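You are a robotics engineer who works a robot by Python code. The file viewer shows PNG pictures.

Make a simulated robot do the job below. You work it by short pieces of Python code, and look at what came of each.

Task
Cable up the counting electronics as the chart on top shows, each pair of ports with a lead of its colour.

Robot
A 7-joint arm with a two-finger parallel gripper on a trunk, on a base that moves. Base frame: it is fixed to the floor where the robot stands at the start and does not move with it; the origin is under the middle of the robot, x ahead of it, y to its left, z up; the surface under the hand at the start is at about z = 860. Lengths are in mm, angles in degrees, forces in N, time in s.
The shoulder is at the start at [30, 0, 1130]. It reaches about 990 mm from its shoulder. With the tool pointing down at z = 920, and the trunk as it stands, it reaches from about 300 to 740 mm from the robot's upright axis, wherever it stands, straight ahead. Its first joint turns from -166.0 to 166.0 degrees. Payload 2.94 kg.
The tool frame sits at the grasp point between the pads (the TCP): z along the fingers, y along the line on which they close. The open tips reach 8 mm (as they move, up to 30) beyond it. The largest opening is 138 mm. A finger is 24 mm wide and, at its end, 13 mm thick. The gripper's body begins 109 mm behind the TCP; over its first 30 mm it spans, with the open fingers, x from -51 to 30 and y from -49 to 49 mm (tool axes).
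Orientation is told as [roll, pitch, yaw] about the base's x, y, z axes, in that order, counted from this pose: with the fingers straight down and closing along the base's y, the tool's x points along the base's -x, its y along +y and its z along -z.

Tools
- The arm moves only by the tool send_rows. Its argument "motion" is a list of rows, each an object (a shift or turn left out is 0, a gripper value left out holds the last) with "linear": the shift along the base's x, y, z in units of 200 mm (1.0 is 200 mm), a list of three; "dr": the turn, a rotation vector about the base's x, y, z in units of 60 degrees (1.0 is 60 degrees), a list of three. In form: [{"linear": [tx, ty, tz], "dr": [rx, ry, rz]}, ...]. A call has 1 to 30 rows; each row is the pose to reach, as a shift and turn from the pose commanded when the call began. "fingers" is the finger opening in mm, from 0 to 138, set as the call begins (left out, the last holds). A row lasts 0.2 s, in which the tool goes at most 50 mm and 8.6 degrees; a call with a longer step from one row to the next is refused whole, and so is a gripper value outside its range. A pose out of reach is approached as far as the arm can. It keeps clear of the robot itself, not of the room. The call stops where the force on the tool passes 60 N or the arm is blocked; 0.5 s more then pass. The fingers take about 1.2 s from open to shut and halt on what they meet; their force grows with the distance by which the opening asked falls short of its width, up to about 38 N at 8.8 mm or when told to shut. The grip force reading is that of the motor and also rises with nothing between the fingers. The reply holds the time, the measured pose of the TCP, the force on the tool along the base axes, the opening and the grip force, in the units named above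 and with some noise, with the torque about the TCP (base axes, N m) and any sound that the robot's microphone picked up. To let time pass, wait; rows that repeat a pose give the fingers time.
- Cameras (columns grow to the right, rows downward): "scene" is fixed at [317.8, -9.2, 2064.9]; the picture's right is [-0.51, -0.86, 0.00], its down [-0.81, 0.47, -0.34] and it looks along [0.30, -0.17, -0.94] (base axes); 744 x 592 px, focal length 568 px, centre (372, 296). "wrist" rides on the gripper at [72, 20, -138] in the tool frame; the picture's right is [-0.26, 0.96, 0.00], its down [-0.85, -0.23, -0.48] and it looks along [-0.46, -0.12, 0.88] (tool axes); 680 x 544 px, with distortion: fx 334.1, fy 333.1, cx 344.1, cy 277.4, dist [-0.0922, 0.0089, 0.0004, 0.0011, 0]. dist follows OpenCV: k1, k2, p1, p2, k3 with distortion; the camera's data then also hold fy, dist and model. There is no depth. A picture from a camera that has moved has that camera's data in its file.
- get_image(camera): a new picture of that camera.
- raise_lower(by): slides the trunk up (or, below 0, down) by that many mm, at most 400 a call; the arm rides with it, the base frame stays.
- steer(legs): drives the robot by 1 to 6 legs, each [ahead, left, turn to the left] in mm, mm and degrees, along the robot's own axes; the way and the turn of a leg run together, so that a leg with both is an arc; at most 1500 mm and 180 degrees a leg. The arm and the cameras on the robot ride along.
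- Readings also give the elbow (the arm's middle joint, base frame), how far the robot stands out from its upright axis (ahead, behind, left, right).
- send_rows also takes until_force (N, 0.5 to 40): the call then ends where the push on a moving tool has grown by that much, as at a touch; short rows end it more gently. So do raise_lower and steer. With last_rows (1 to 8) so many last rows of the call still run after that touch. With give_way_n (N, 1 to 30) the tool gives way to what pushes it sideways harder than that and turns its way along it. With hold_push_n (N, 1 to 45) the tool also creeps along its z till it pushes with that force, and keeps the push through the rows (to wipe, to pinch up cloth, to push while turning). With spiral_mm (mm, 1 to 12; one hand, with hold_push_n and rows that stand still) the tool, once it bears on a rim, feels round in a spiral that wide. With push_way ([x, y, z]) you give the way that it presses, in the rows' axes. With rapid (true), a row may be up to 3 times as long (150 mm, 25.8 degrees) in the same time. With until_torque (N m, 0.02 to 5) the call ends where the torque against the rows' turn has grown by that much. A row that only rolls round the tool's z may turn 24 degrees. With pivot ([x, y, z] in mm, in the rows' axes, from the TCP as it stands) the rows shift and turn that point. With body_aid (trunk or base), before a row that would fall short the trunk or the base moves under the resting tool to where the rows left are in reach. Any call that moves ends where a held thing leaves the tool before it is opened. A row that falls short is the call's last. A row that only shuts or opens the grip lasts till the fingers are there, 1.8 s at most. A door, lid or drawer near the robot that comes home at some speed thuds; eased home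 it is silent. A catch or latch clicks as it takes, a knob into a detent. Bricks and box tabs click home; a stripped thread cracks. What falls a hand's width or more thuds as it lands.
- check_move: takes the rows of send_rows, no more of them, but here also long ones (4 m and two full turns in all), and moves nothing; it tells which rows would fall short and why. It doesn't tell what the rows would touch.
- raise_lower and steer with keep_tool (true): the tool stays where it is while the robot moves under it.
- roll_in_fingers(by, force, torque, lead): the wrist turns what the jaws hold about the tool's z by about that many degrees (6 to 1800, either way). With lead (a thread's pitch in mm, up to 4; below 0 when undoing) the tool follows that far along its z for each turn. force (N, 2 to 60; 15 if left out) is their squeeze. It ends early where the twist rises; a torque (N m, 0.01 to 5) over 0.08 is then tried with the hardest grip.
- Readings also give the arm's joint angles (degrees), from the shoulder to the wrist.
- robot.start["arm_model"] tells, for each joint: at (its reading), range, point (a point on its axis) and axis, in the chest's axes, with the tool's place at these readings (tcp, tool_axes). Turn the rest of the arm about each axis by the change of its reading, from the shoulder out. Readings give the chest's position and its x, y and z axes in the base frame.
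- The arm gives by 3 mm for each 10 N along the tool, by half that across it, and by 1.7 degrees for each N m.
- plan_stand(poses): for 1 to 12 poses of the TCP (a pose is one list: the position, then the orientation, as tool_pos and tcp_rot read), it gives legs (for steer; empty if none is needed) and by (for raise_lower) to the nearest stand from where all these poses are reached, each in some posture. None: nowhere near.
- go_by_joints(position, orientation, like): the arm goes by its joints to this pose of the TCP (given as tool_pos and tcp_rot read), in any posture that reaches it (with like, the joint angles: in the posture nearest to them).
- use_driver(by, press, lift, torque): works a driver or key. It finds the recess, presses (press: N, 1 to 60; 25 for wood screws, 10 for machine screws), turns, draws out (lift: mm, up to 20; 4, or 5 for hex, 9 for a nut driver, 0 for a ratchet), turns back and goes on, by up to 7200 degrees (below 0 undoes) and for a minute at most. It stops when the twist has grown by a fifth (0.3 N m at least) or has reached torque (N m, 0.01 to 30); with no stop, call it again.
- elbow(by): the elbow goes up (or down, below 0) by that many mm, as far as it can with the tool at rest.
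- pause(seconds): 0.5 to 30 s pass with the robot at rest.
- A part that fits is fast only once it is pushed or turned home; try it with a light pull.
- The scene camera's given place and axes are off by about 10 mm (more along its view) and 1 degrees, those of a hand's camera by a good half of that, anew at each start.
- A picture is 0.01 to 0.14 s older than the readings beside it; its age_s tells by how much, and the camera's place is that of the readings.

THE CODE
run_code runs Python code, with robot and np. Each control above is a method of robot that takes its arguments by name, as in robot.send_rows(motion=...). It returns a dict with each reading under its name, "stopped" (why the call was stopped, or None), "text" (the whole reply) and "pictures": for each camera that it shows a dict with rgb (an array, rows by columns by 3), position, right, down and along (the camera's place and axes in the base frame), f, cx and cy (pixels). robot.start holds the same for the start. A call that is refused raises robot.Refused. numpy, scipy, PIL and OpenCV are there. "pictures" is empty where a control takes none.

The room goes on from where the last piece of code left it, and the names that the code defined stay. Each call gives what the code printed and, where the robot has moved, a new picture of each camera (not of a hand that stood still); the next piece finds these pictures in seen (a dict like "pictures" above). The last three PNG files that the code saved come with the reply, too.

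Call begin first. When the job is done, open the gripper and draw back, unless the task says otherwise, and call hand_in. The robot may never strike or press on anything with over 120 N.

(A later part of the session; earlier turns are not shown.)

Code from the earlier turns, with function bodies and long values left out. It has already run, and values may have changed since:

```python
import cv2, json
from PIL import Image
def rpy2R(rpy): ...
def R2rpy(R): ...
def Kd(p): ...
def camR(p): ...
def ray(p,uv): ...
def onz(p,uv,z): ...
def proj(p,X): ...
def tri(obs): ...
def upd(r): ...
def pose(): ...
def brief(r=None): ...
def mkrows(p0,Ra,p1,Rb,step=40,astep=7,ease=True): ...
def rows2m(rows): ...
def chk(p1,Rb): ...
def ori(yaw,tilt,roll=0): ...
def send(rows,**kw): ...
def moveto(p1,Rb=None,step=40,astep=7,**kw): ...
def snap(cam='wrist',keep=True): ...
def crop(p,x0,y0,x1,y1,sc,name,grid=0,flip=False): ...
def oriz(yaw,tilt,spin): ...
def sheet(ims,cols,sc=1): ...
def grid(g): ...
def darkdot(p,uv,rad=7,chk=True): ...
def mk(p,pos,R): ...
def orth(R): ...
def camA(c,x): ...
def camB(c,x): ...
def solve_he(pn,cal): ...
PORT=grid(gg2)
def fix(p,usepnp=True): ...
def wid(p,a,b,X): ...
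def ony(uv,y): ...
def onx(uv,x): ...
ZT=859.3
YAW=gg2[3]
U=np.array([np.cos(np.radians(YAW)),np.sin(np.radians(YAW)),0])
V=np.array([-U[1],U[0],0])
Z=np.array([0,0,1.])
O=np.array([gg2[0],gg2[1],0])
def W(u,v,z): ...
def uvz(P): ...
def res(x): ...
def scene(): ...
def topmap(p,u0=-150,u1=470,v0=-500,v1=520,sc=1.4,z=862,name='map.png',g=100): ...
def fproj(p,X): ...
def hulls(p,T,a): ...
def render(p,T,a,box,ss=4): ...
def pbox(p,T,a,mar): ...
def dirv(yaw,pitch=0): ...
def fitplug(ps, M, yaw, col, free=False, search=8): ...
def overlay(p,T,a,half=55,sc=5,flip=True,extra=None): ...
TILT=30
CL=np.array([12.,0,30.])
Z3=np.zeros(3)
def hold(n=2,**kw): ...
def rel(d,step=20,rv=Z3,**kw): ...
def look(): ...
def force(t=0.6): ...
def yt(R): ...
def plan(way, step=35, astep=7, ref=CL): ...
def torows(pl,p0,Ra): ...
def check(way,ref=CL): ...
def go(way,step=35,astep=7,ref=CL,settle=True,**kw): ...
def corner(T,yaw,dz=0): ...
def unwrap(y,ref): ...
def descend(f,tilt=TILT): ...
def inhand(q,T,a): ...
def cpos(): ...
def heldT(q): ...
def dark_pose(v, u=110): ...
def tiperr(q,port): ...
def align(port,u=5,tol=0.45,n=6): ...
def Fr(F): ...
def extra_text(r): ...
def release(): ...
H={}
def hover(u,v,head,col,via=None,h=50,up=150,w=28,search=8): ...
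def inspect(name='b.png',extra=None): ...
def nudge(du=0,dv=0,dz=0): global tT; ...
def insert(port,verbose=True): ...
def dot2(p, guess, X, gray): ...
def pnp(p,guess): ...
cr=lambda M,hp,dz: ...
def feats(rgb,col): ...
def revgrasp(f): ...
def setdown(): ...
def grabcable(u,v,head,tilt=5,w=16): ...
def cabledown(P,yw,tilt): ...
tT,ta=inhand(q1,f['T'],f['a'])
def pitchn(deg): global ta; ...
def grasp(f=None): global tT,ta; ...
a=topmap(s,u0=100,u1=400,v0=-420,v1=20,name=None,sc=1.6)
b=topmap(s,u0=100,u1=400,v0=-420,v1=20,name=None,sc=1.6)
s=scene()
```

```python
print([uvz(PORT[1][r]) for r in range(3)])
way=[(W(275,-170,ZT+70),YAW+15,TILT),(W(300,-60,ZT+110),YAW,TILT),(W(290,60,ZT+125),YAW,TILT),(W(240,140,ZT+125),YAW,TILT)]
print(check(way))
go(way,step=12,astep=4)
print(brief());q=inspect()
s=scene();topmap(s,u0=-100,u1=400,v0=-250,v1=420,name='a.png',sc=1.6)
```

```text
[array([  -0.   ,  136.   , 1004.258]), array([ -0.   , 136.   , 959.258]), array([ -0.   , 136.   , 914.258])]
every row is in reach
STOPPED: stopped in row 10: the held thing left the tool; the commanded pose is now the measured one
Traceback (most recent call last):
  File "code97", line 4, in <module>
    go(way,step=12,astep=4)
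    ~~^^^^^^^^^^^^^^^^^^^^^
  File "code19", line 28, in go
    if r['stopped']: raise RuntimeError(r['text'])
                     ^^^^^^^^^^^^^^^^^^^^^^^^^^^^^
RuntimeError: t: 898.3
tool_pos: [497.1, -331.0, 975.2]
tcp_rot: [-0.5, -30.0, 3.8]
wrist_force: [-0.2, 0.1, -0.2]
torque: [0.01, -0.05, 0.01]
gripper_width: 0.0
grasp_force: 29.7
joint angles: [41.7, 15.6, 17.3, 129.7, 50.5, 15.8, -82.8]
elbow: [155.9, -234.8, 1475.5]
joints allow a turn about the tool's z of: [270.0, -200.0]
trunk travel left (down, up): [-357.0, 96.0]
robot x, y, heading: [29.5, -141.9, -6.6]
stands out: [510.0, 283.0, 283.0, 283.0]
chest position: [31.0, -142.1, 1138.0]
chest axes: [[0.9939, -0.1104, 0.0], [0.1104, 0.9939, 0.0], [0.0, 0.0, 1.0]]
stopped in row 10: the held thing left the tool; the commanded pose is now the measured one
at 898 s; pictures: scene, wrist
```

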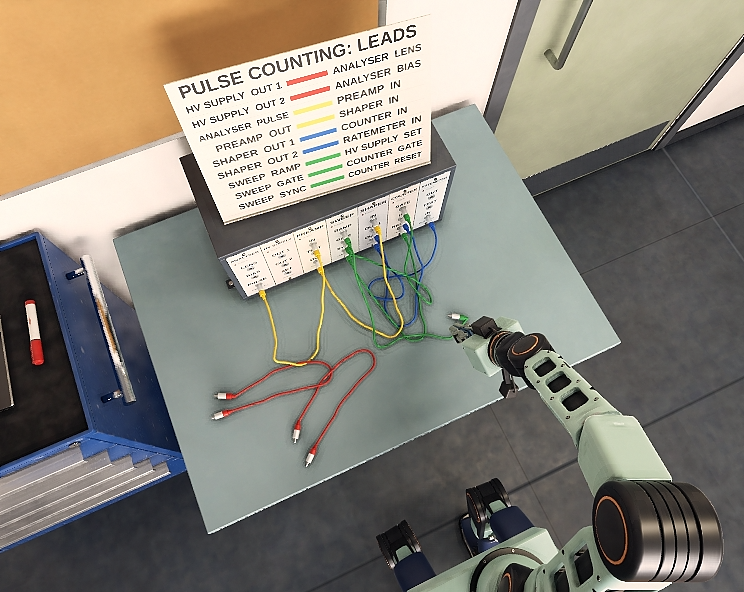

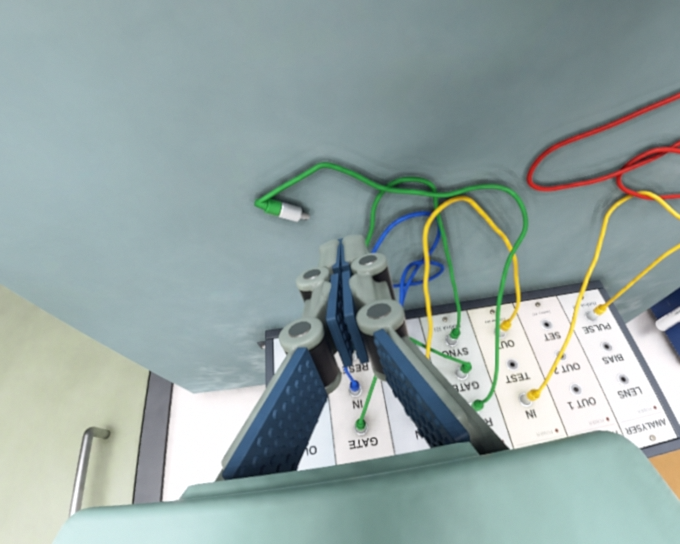

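```python
hold(3,fingers=28)
q=look();topmap(q,u0=170,u1=330,v0=-280,v1=-60,name='a.png',sc=4,g=20,z=864)
print(uvz(cpos()),CL,tT,ta)
```

```text
[ 283.083 -130.302  943.829] [12.  0. 30.] [-22.199  -0.8    42.002] [-0.868  0.     0.497]
at 900 s; pictures: scene, wrist, a.png
```

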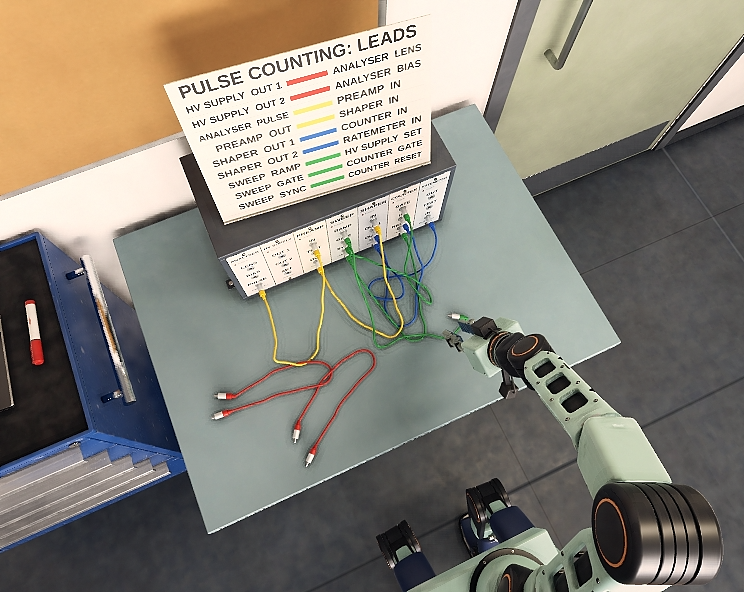

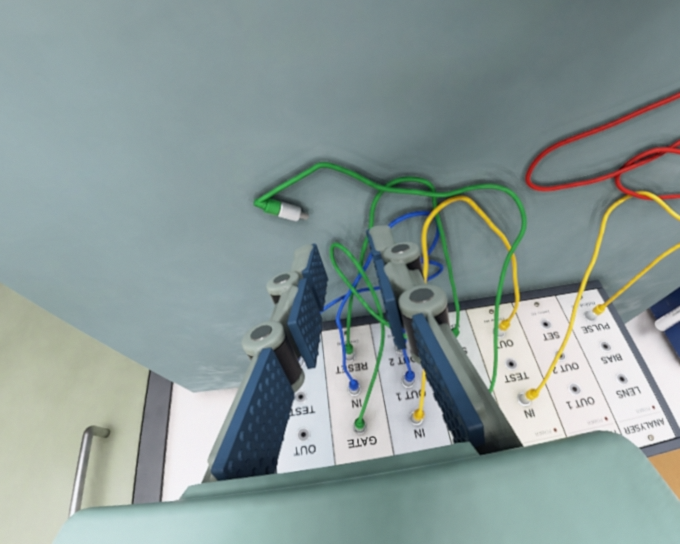

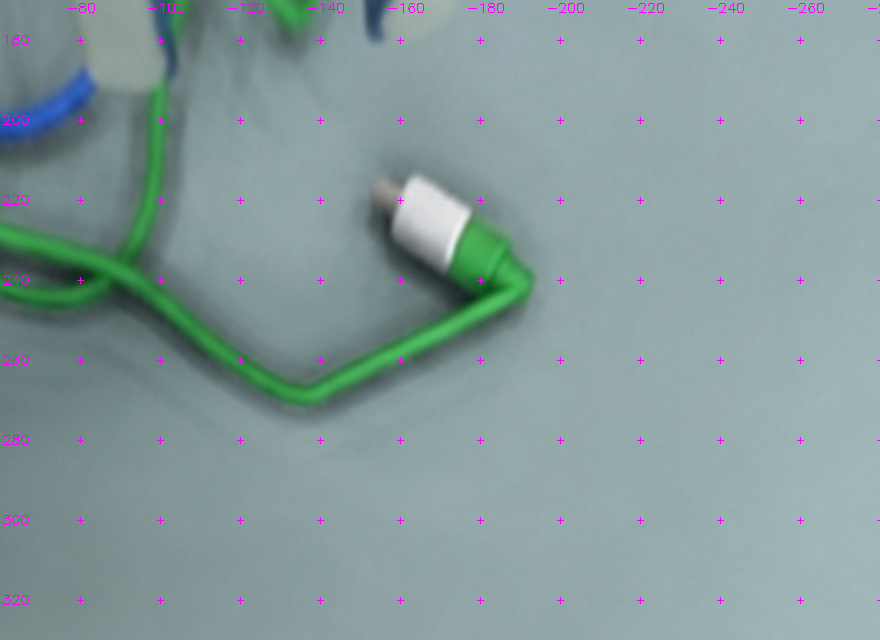

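```python
f=hover(231,-175,55,'g',up=90,w=22)
topmap(H['q'],u0=170,u1=310,v0=-260,v1=-80,name='c.png',sc=4,g=20,z=864)
```

```text
plug [ 233.385 -175.559  865.5  ] 54.9 q 0.85 joints [47.0, 39.2, 16.1, 96.7, 26.8, 48.2, -107.9]
at 902 s; pictures: scene, wrist, a.png, c.png
```

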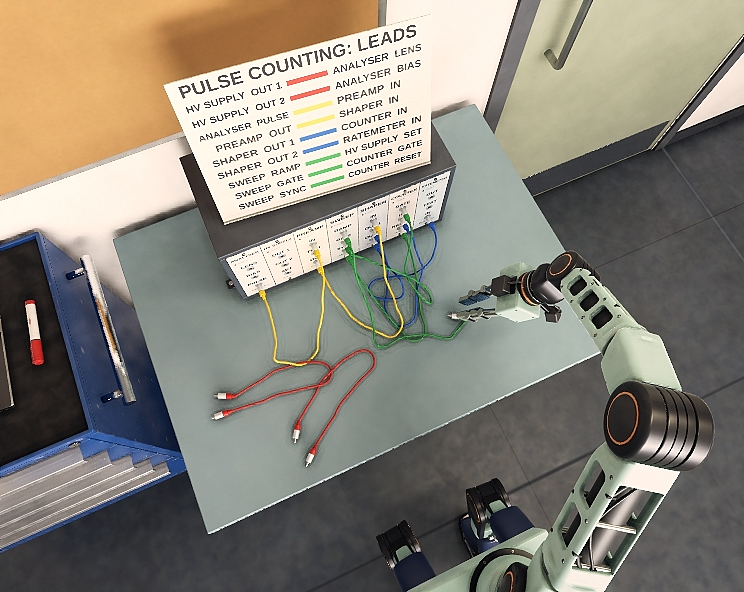

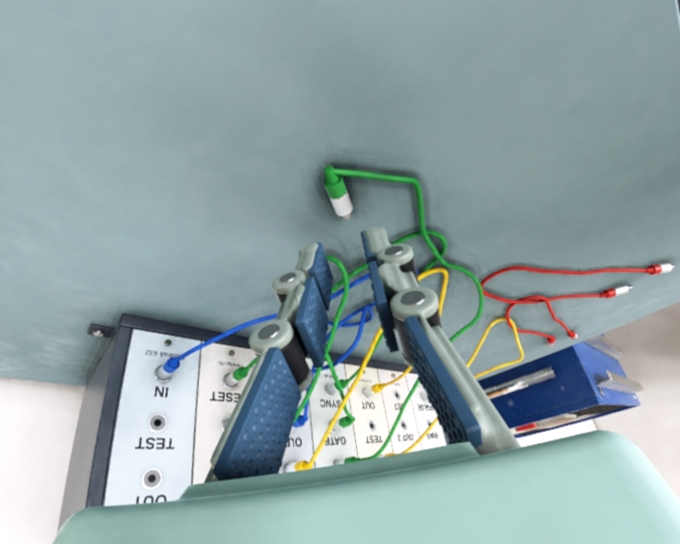

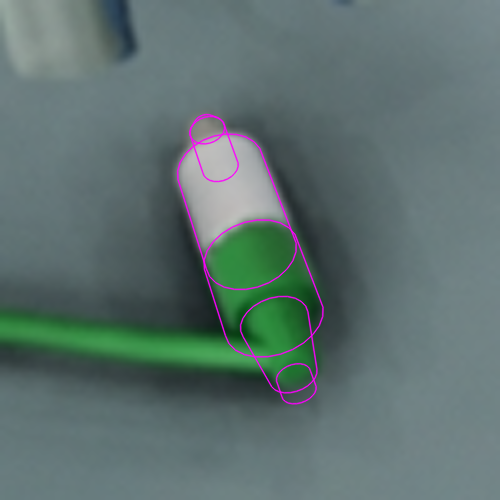

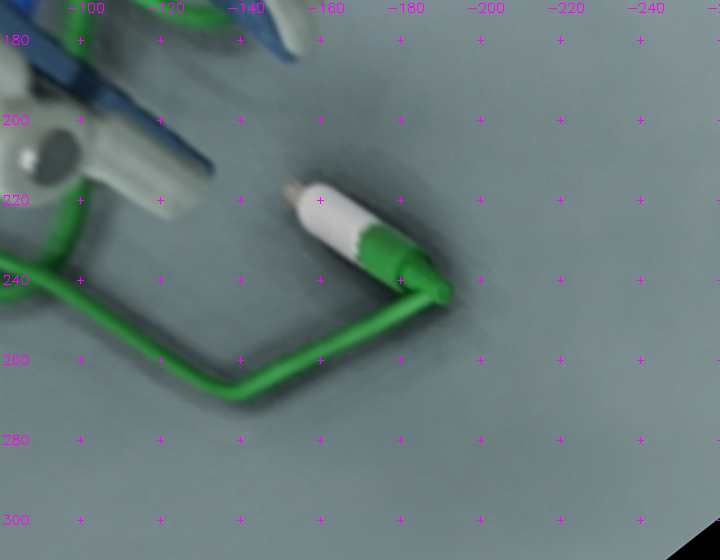

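```python
Hn=f['M']-f['a']*20
def hp(Hn,head,dz): 
    c=Hn+dirv(YAW+head)*20;return np.array([c[0],c[1],ZT+dz])
descend(dict(T=f['T']+f['a']*8,yaw=f['yaw']));rel([0,0,-1.0]);r=hold(3,fingers=0);print('width',r['gripper_width'],r['wrist_force'])
rel([0,0,5],step=1.5)
way=[(hp(Hn,30,4),YAW+30,TILT),(hp(W(246,-195,0),0,4),YAW,TILT),(hp(W(252,-199,0),-30,4),YAW-30,TILT),(hp(W(262,-203,0),-60,4),YAW-60,TILT),(hp(W(275,-206,0),-85,4),YAW-85,TILT)]
t=check(way);print(t)
if 'every row' in t:
    for w_ in way:
        r=go([w_],step=8,astep=5,settle=False);print(r['gripper_width'],r['wrist_force'],r['joint angles'])
q=look();topmap(q,u0=170,u1=350,v0=-300,v1=-60,name='c.png',sc=4,g=20,z=864)
```

```text
touch corner err [ 0.329 -0.542 -0.664] [-0.6, -0.1, 0.6]
width 12.1 [0.4, -1.1, 0.9]
every row is in reach
12.1 [0.0, -0.1, -0.3] [47.1, 38.6, 17.7, 108.8, 39.3, 25.6, -99.1]
12.1 [0.2, 0.4, -0.8] [44.9, 35.0, 20.3, 118.0, 54.7, 4.1, -84.3]
12.1 [0.1, 0.7, 0.0] [29.7, 31.9, 11.1, 120.6, 78.4, -10.4, -72.9]
12.1 [0.0, 0.6, -0.1] [24.8, 34.3, 13.2, 116.9, 101.7, -28.5, -64.1]
12.1 [0.1, -0.1, -0.4] [22.5, 37.8, 14.3, 109.4, 117.8, -43.2, -56.1]
at 917 s; pictures: scene, wrist, c.png
```

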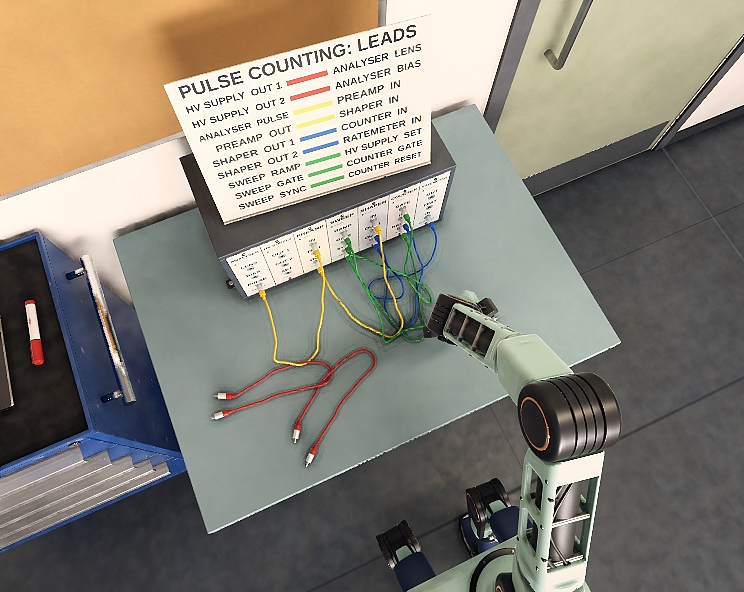

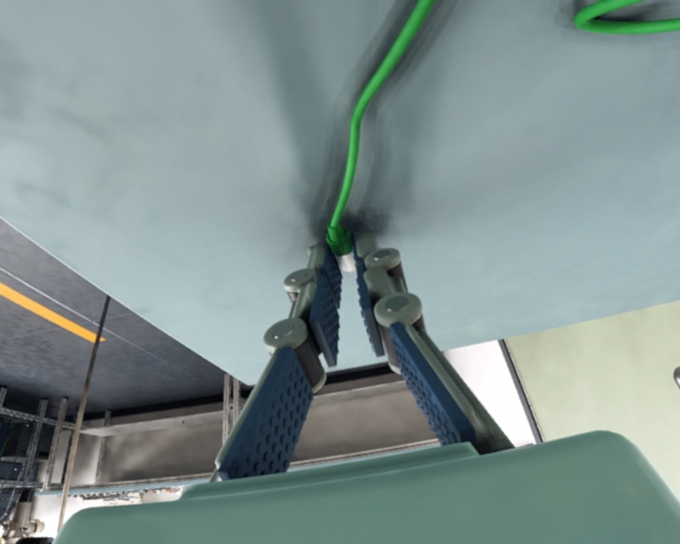

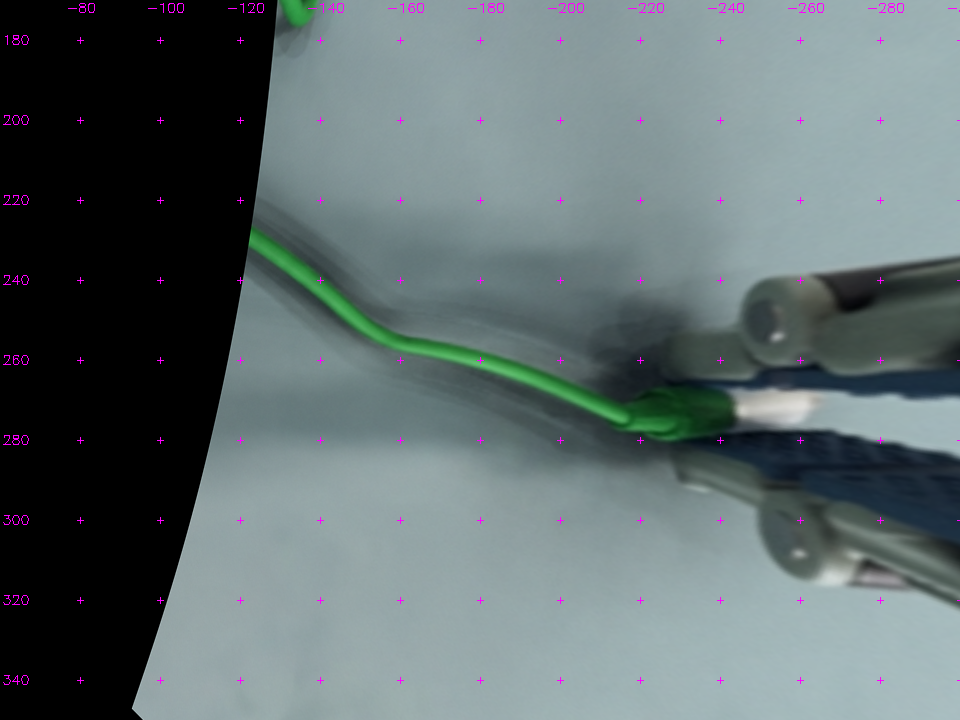

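```python
go([(hp(W(272,-204,0),-102,4),YAW-102,TILT)],step=8,astep=5)
r=upd(robot.send_rows(motion=rows2m([(np.array([0,0,-(i+1.)]),Z3) for i in range(6)]),until_force=2.5))
print('down',uvz(cpos()),r['stopped'] is not None)
rel([0,0,0.7]);hold(3,fingers=17);upd(robot.pause(seconds=0.7));hold(2,fingers=26);upd(robot.pause(seconds=0.5))
rel([0,0,14],step=3);rel([0,0,36],step=12);upd(robot.pause(seconds=0.7))
q=look();topmap(q,u0=170,u1=350,v0=-300,v1=-60,name='c.png',sc=4,g=20,z=864)
```

```text
down [ 277.455 -224.126  857.911] False
at 926 s; pictures: scene, wrist, c.png
```

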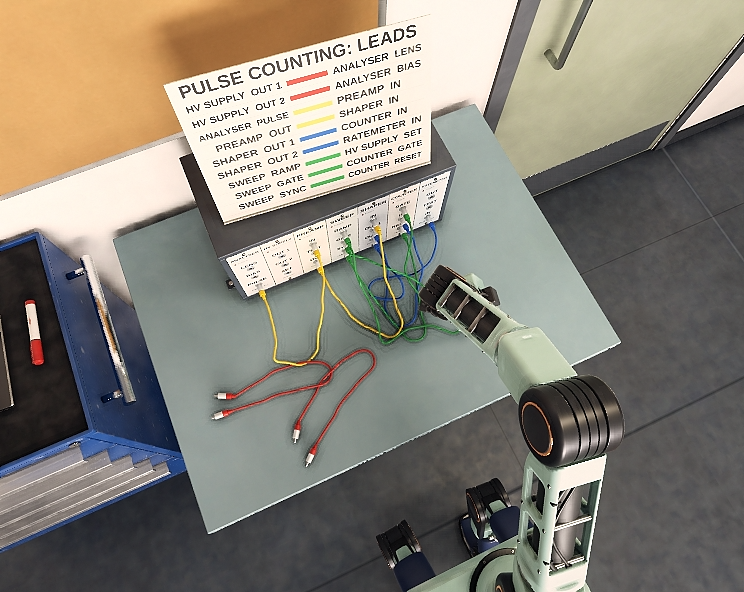

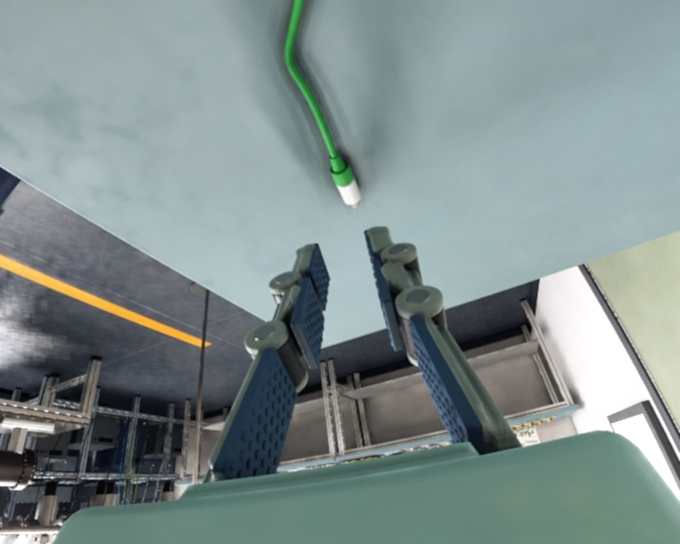

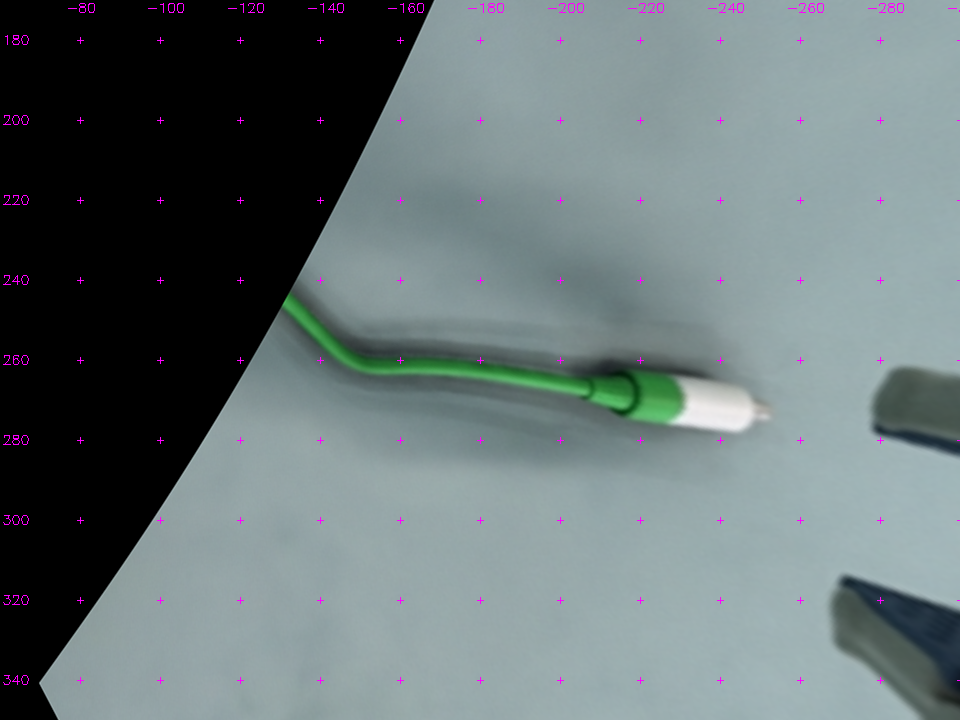

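```python
f=hover(270,-227,-96,'g',up=52,w=26)
assert f['q']>0.6
grasp()
def strip(q,half=30,sc=5):
    T_,a_=heldT(q);u=fproj(q,T_-a_*24);x0,y0=int(u[0]-half),int(u[1]-half)
    return overlay(q,T_,a_,half=half,sc=sc)
ims=[strip(look())]
for w_ in [(W(268,-215,ZT+35),YAW-70,TILT),(W(262,-210,ZT+40),YAW-40,TILT)]:
    r=go([w_],step=8,astep=4);print(r['gripper_width'],r['wrist_force'],r['joint angles']);ims.append(strip(look()))
    if abs(r['gripper_width']-12.1)>0.5: break
Image.fromarray(np.hstack(ims)).save('b.png')
```

```text
plug [ 269.767 -222.542  865.5  ] -98.2 q 0.81 joints [22.8, 35.9, 17.2, 102.8, 128.0, -54.7, -56.8]
touch corner err [-0.158 -0.539  0.136] [0.4, -0.6, 1.3]
width 12.0 37.6 [-0.3, 1.0, 1.2]
in hand [-20.816   0.268  40.696] [-0.864 -0.004  0.503]
corner z 858.2358719997802 0
lifted 12.0
12.0 [-0.3, -0.4, -1.2] [26.1, 30.9, 17.8, 115.8, 113.0, -37.6, -65.4]
12.0 [-0.2, -0.4, 0.0] [33.5, 25.7, 17.3, 124.1, 97.3, -17.4, -82.0]
at 938 s; pictures: scene, wrist, a.png, b.png
```

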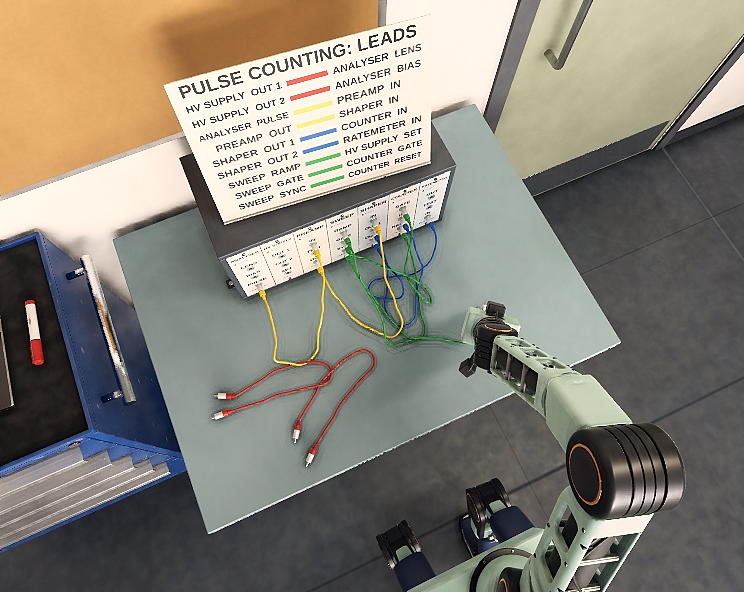

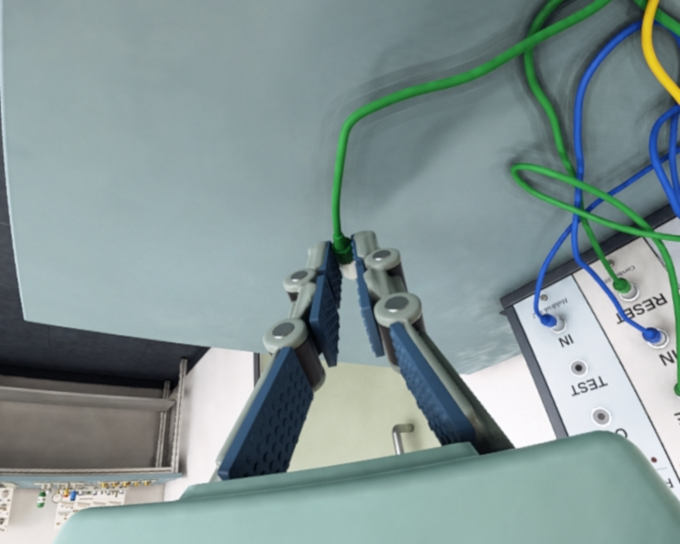

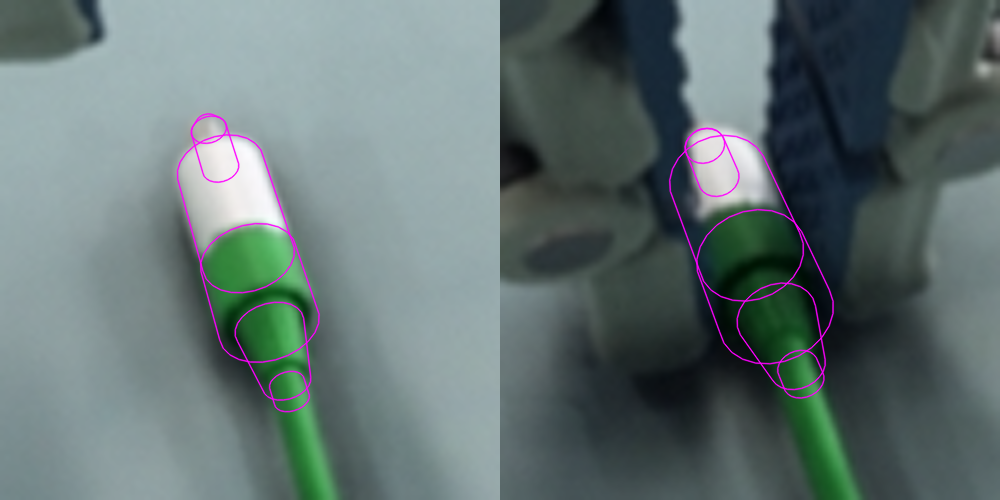

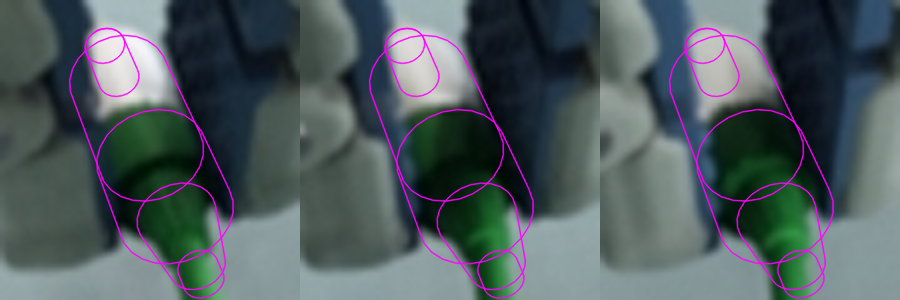

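```python
way=[(W(262,-205,ZT+95),YAW-20,TILT),(W(280,-150,ZT+140),YAW+0,TILT),(W(300,-60,ZT+165),YAW+15,TILT),(W(305,30,ZT+165),YAW+25,TILT)]
print(check(way))
ims=[]
for w_ in way:
    r=go([w_],step=11,astep=4);print(r['gripper_width'],r['wrist_force'],r['joint angles']);ims.append(strip(look()))
    if abs(r['gripper_width']-12.0)>0.35: break
Image.fromarray(np.hstack(ims)).save('b.png')
```

```text
every row is in reach
12.0 [-0.4, 0.5, 0.0] [62.9, 21.9, 43.5, 124.2, 125.8, -15.0, -135.5]
12.0 [0.0, 1.3, -0.6] [94.4, 29.5, 81.6, 126.9, 132.0, -25.0, -161.4]
11.7 [0.6, -0.9, -0.5] [96.7, 42.7, 100.7, 130.9, 122.0, -39.0, -158.1]
11.7 [0.1, 0.2, -0.1] [87.5, 40.6, 101.9, 132.8, 122.8, -36.9, -156.2]
at 947 s; pictures: scene, wrist, b.png
```

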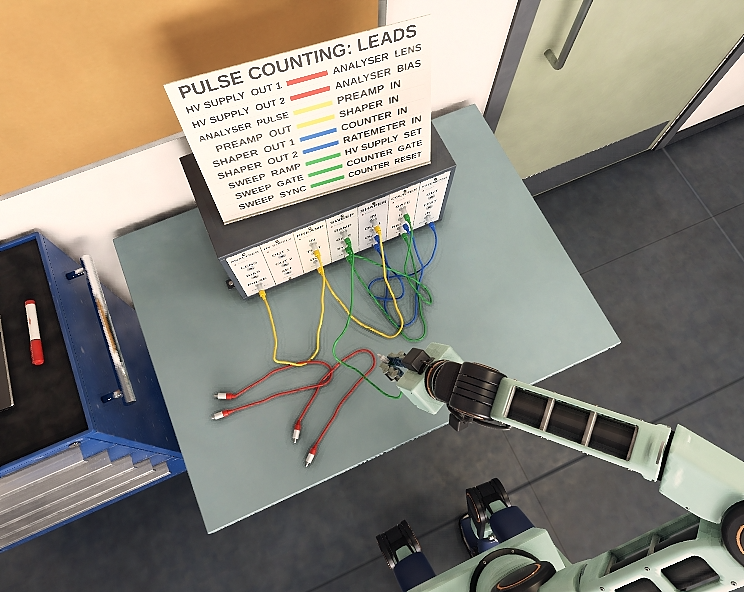

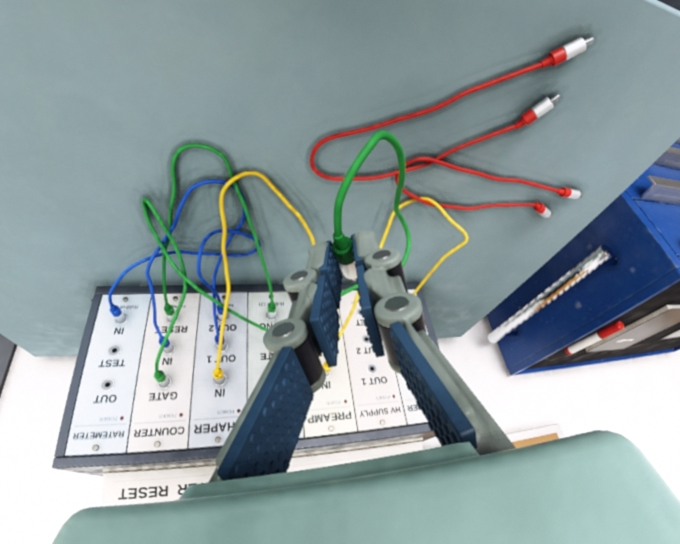

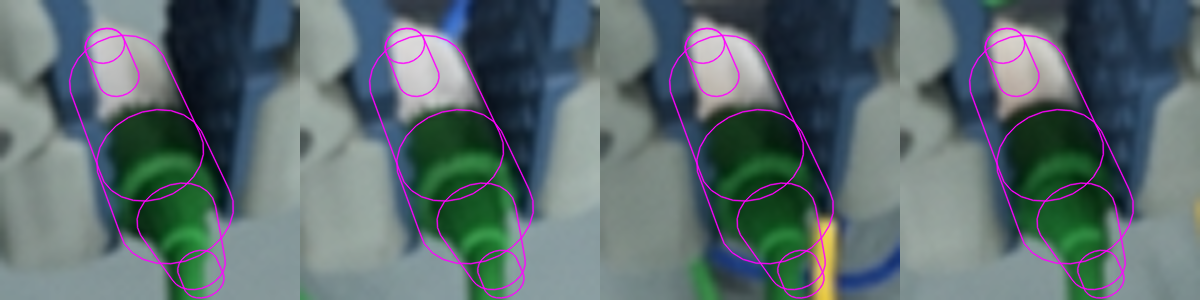

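```python
way=[(W(280,110,ZT+150),YAW+15,TILT),(W(215,158,ZT+115),YAW+0,TILT)]
print(check(way))
for w_ in way:
    r=go([w_],step=11,astep=4);print(r['gripper_width'],r['wrist_force'],r['joint angles'],r['elbow'])
    assert r['gripper_width']>11.3
print(uvz(dark_pose(160,100)))
go([(dark_pose(160,100),YAW,TILT)],ref=tT,step=11);q=inspect();print(brief())
```

```text
every row is in reach
11.7 [0.5, -0.6, 0.6] [63.9, 23.5, 86.6, 130.0, 122.0, -28.0, -131.3] [141.2, -271.2, 1466.3]
12.2 [0.2, 0.2, -0.6] [25.1, 30.1, 57.6, 116.9, 107.5, -38.1, -100.1] [241.6, -226.3, 1438.5]
[100.    160.    927.415]
t 953.7 pos [679.4, -55.3, 954.5] rot [0.1, -30.2, -6.5] F [-0.2, -0.3, 0.3] T [-0.01, -0.04, 0.0] w 12.2 gf 37.6 
   q [17.7, 44.4, 49.6, 102.8, 100.6, -39.2, -102.5] el [315.1, -228.6, 1378.1] stopped: None
None
at 954 s; pictures: scene, wrist, b.png
```

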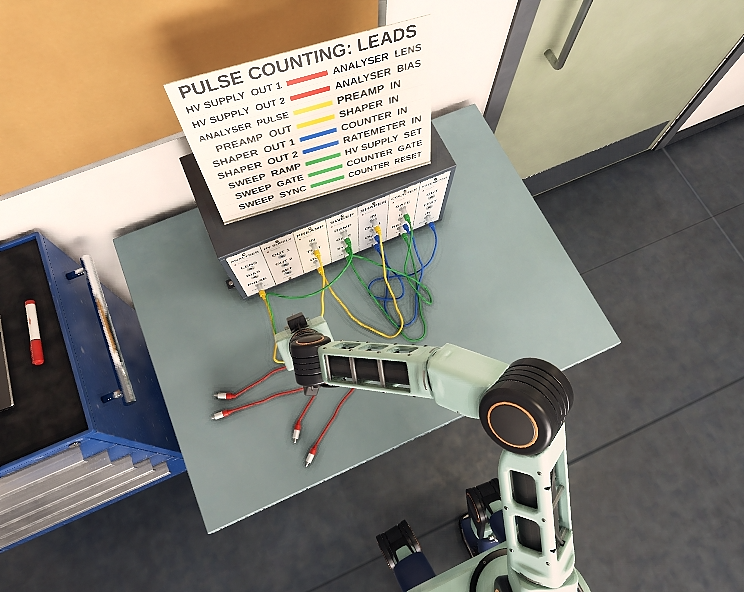

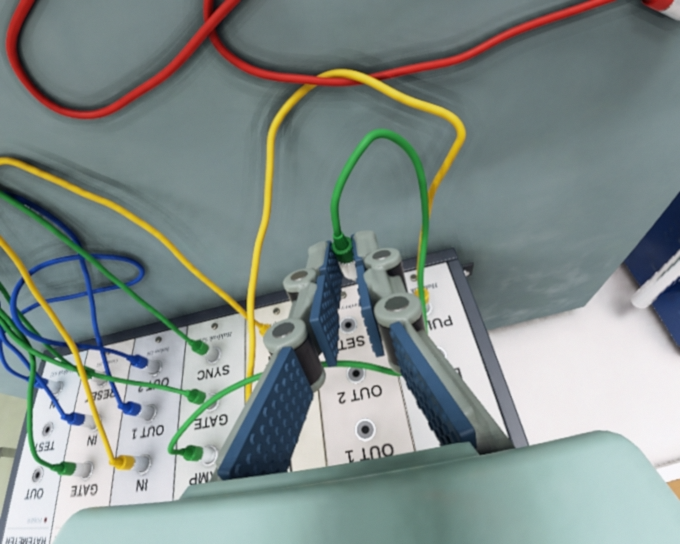

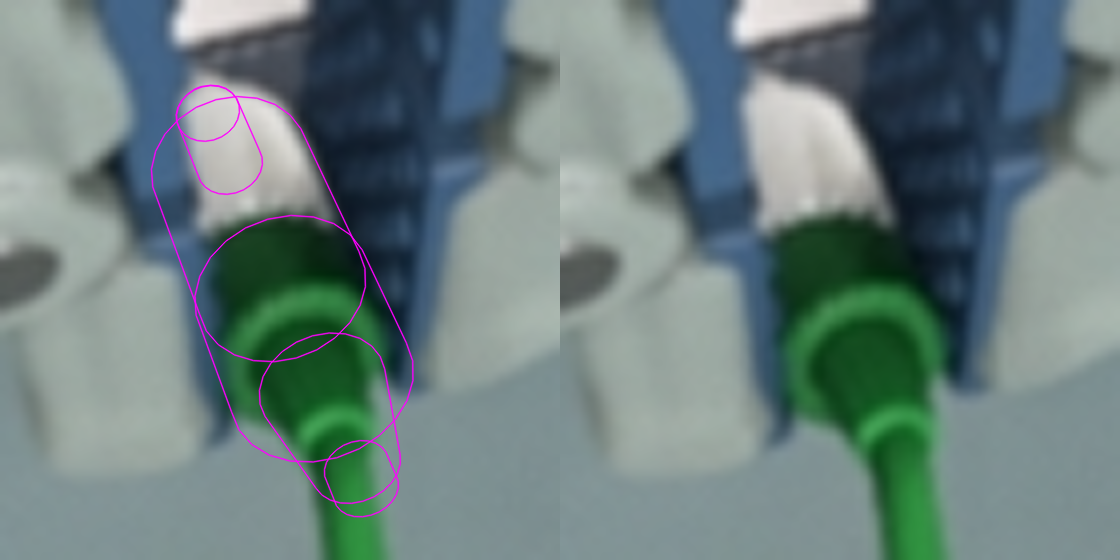

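```python
s=scene();crop(s,220,220,400,400,5,'a.png',grid=20)
# triangulate the green strand: colour masks in both views
def cmask(im,col):
    h=cv2.cvtColor(im,cv2.COLOR_RGB2HSV).astype(int);H_,S_,V_=h[...,0],h[...,1],h[...,2]
    m={'g':(H_>45)&(H_<80),'y':(H_>17)&(H_<33),'r':(H_<8)|(H_>170),'b':(H_>103)&(H_<125)}[col]
    return m&(S_>125)&(V_>50)
def voxel(ps,col,u0,u1,v0,v1,z0,z1,st=2):
    uu,vv,zz=np.meshgrid(np.arange(u0,u1,st),np.arange(v0,v1,st),np.arange(z0,z1,st),indexing='ij')
    G=np.stack([uu.ravel(),vv.ravel(),zz.ravel()],1).astype(float)
    X=O-G[:,:1]*U+G[:,1:2]*V+G[:,2:]*Z;ok=np.ones(len(X),bool)
    for p in ps:
        Xc=(X-p['position'])@camR(p);K,d=Kd(p);xn,yn=Xc[:,0]/Xc[:,2],Xc[:,1]/Xc[:,2];r2=xn**2+yn**2;f_=1+d[0]*r2+d[1]*r2**2
        x=np.round(K[0,0]*xn*f_+K[0,2]).astype(int);y=np.round(K[1,1]*yn*f_+K[1,2]).astype(int)
        m=cmask(p['rgb'],col);ins=(x>=0)&(y>=0)&(x<m.shape[1])&(y<m.shape[0])&(Xc[:,2]>0)&(r2<3)
        o=np.zeros(len(X),bool);o[ins]=m[y[ins],x[ins]];ok&=o
    return G[ok]
G=voxel([s,q],'g',10,220,20,260,860,1050)
for v in range(20,260,15):
    k=G[(G[:,1]>=v)&(G[:,1]<v+15)]
    if len(k): print(v,len(k),k.min(0),k.max(0))
```

```text
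20 74 [ 44.  20. 924.] [  80.   34. 1010.]
35 56 [ 68.  36. 972.] [  90.   48. 1016.]
50 29 [ 80.  50. 978.] [  94.   64. 1016.]
65 5 [ 86.  66. 976.] [ 88.  78. 980.]
80 11 [ 88.  80. 974.] [ 90.  90. 978.]
125 1 [ 88. 134. 976.] [ 88. 134. 976.]
140 1 [ 86. 140. 976.] [ 86. 140. 976.]
155 5 [ 72. 164. 980.] [ 74. 168. 984.]
170 3 [ 72. 170. 984.] [ 74. 172. 986.]
200 93 [ 50. 200. 910.] [120. 210. 944.]
at 954 s; pictures: a.png
```

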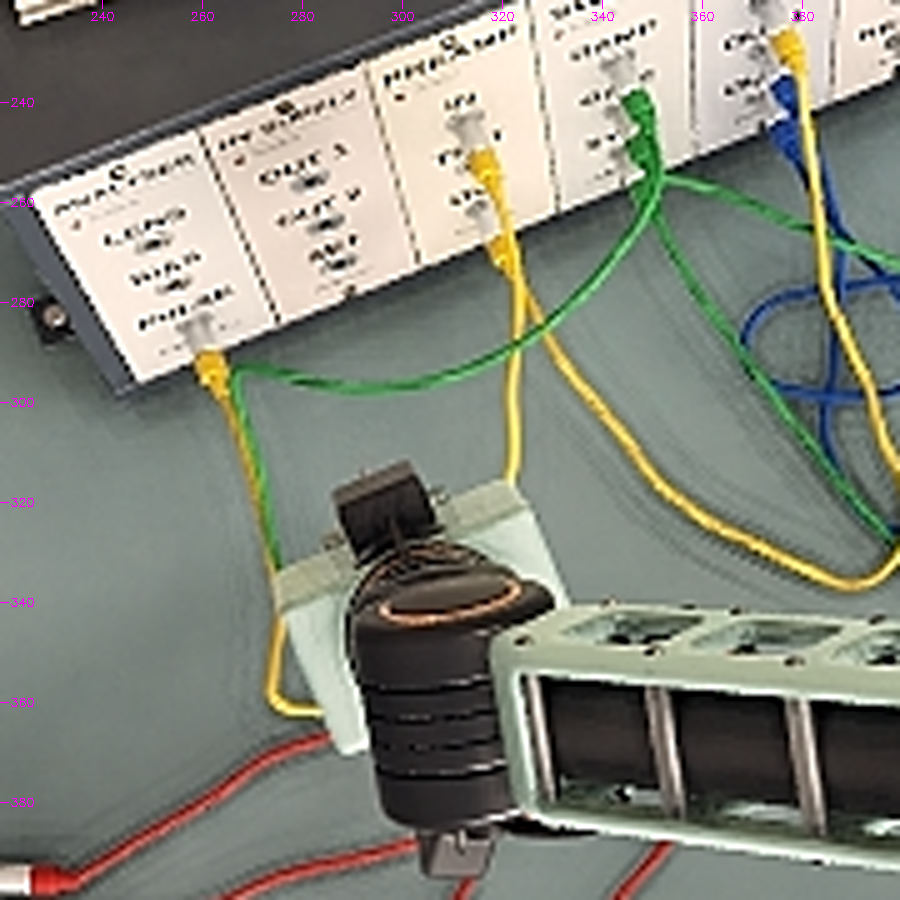

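```python
way=[(W(210,170,ZT+95),YAW+0,TILT),(W(270,220,ZT+100),YAW+25,TILT),(W(300,280,ZT+95),YAW+55,TILT)]
print(check(way))
ims=[];ms=[]
for w_ in way:
    r=go([w_],step=11,astep=4);print(r['gripper_width'],r['wrist_force'],r['joint angles']);ims.append(strip(look()))
    ms.append(crop(scene(),160,220,420,480,2,None))
    if r['gripper_width']<11.4: break
Image.fromarray(np.hstack(ims)).save('b.png');Image.fromarray(np.hstack(ms)).save('a.png')
```

```text
every row is in reach
12.2 [0.5, 0.3, -1.1] [21.2, 32.7, 54.6, 116.0, 104.4, -38.1, -96.7]
11.7 [0.1, 0.4, 0.1] [29.4, 29.6, 64.3, 124.9, 104.9, -27.1, -115.2]
11.7 [0.2, -0.9, 0.7] [35.4, 45.6, 76.5, 121.6, 111.6, -30.9, -153.9]
at 961 s; pictures: scene, wrist, b.png, a.png
```

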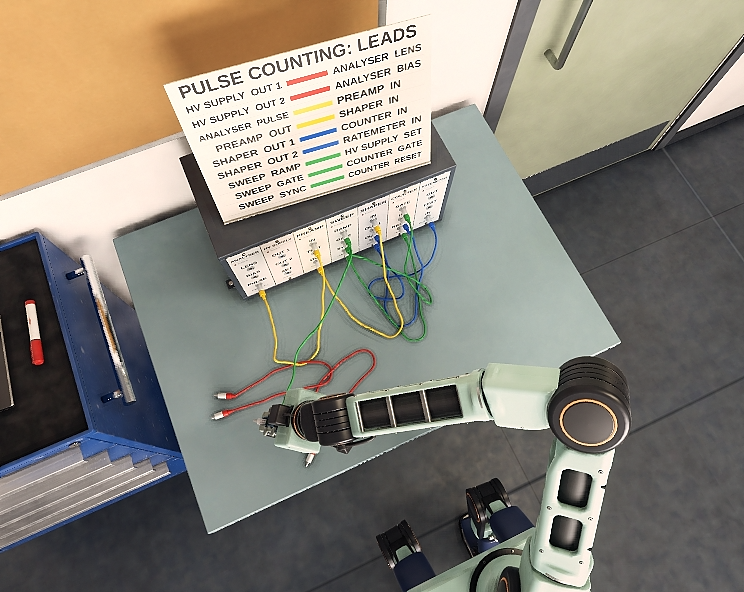

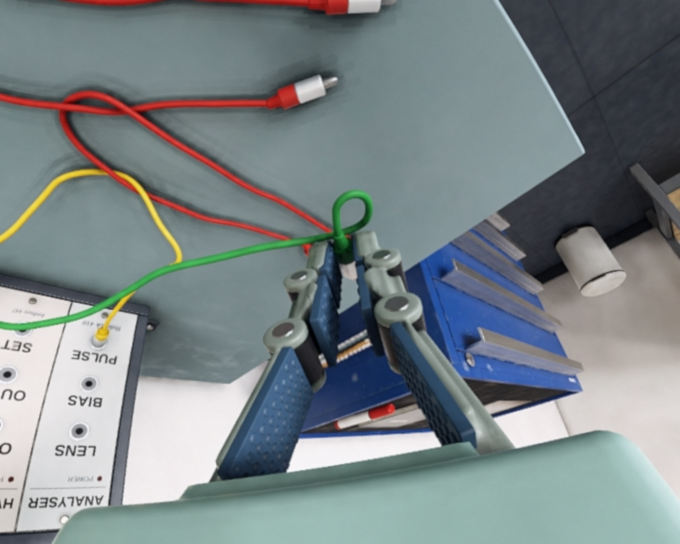

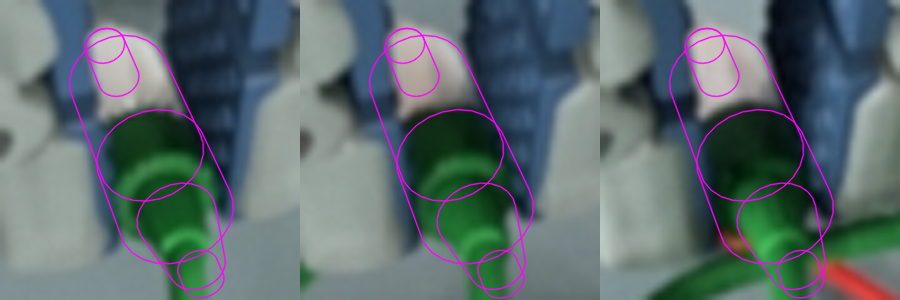

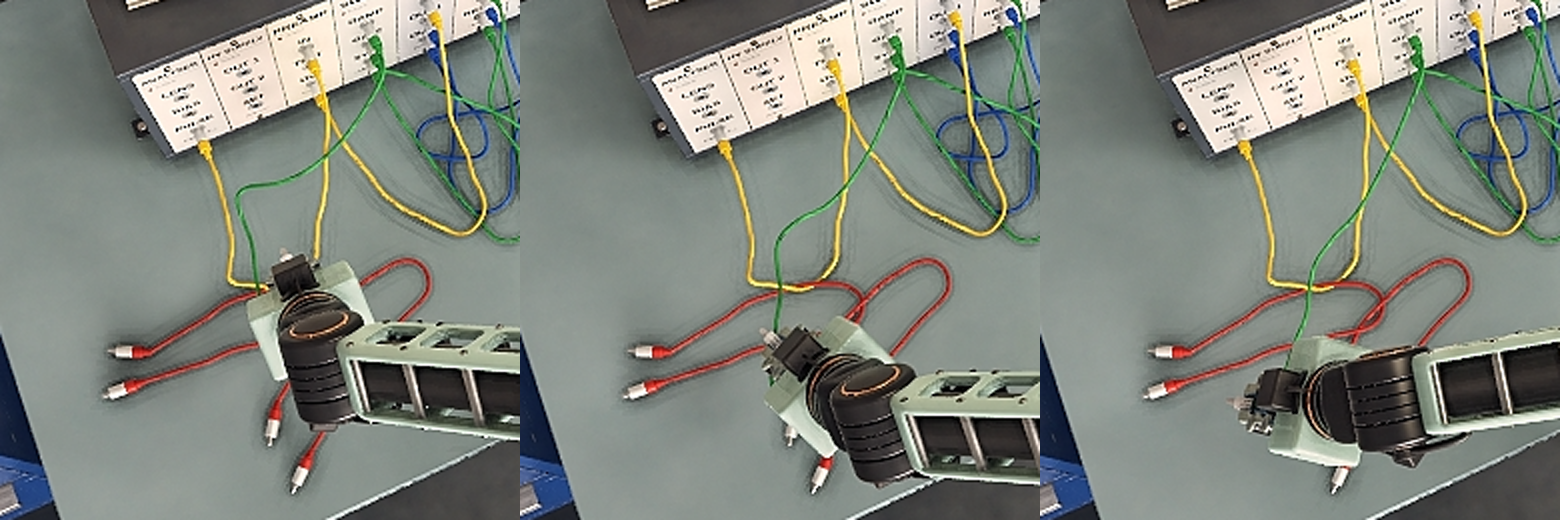

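```python
way=[(W(235,315,ZT+105),YAW+25,TILT),(W(160,320,ZT+115),YAW+0,TILT),(W(95,270,ZT+115),YAW+0,TILT)]
print(check(way))
ims=[];ms=[];ws=[]
for w_ in way:
    r=go([w_],step=11,astep=4);print(r['gripper_width'],r['wrist_force'],r['joint angles']);q=look();ims.append(strip(q));ws.append(q['rgb'][60:450,130:560])
    ms.append(crop(scene(),160,220,420,480,2,None))
    if r['gripper_width']<11.4: break
Image.fromarray(np.hstack(ims)).save('b.png');Image.fromarray(np.hstack(ms)).save('a.png');Image.fromarray(np.hstack(ws)).save('c.png')
```

```text
every row is in reach
11.7 [0.0, 0.0, -0.3] [12.2, 39.5, 60.4, 109.1, 106.3, -38.4, -115.6]
11.7 [0.2, -0.4, -0.6] [-2.6, 45.9, 50.9, 89.2, 107.7, -54.2, -99.0]
11.7 [0.2, -0.5, 0.3] [3.3, 50.2, 51.3, 81.6, 109.6, -52.7, -111.3]
at 967 s; pictures: scene, wrist, b.png, a.png, c.png
```

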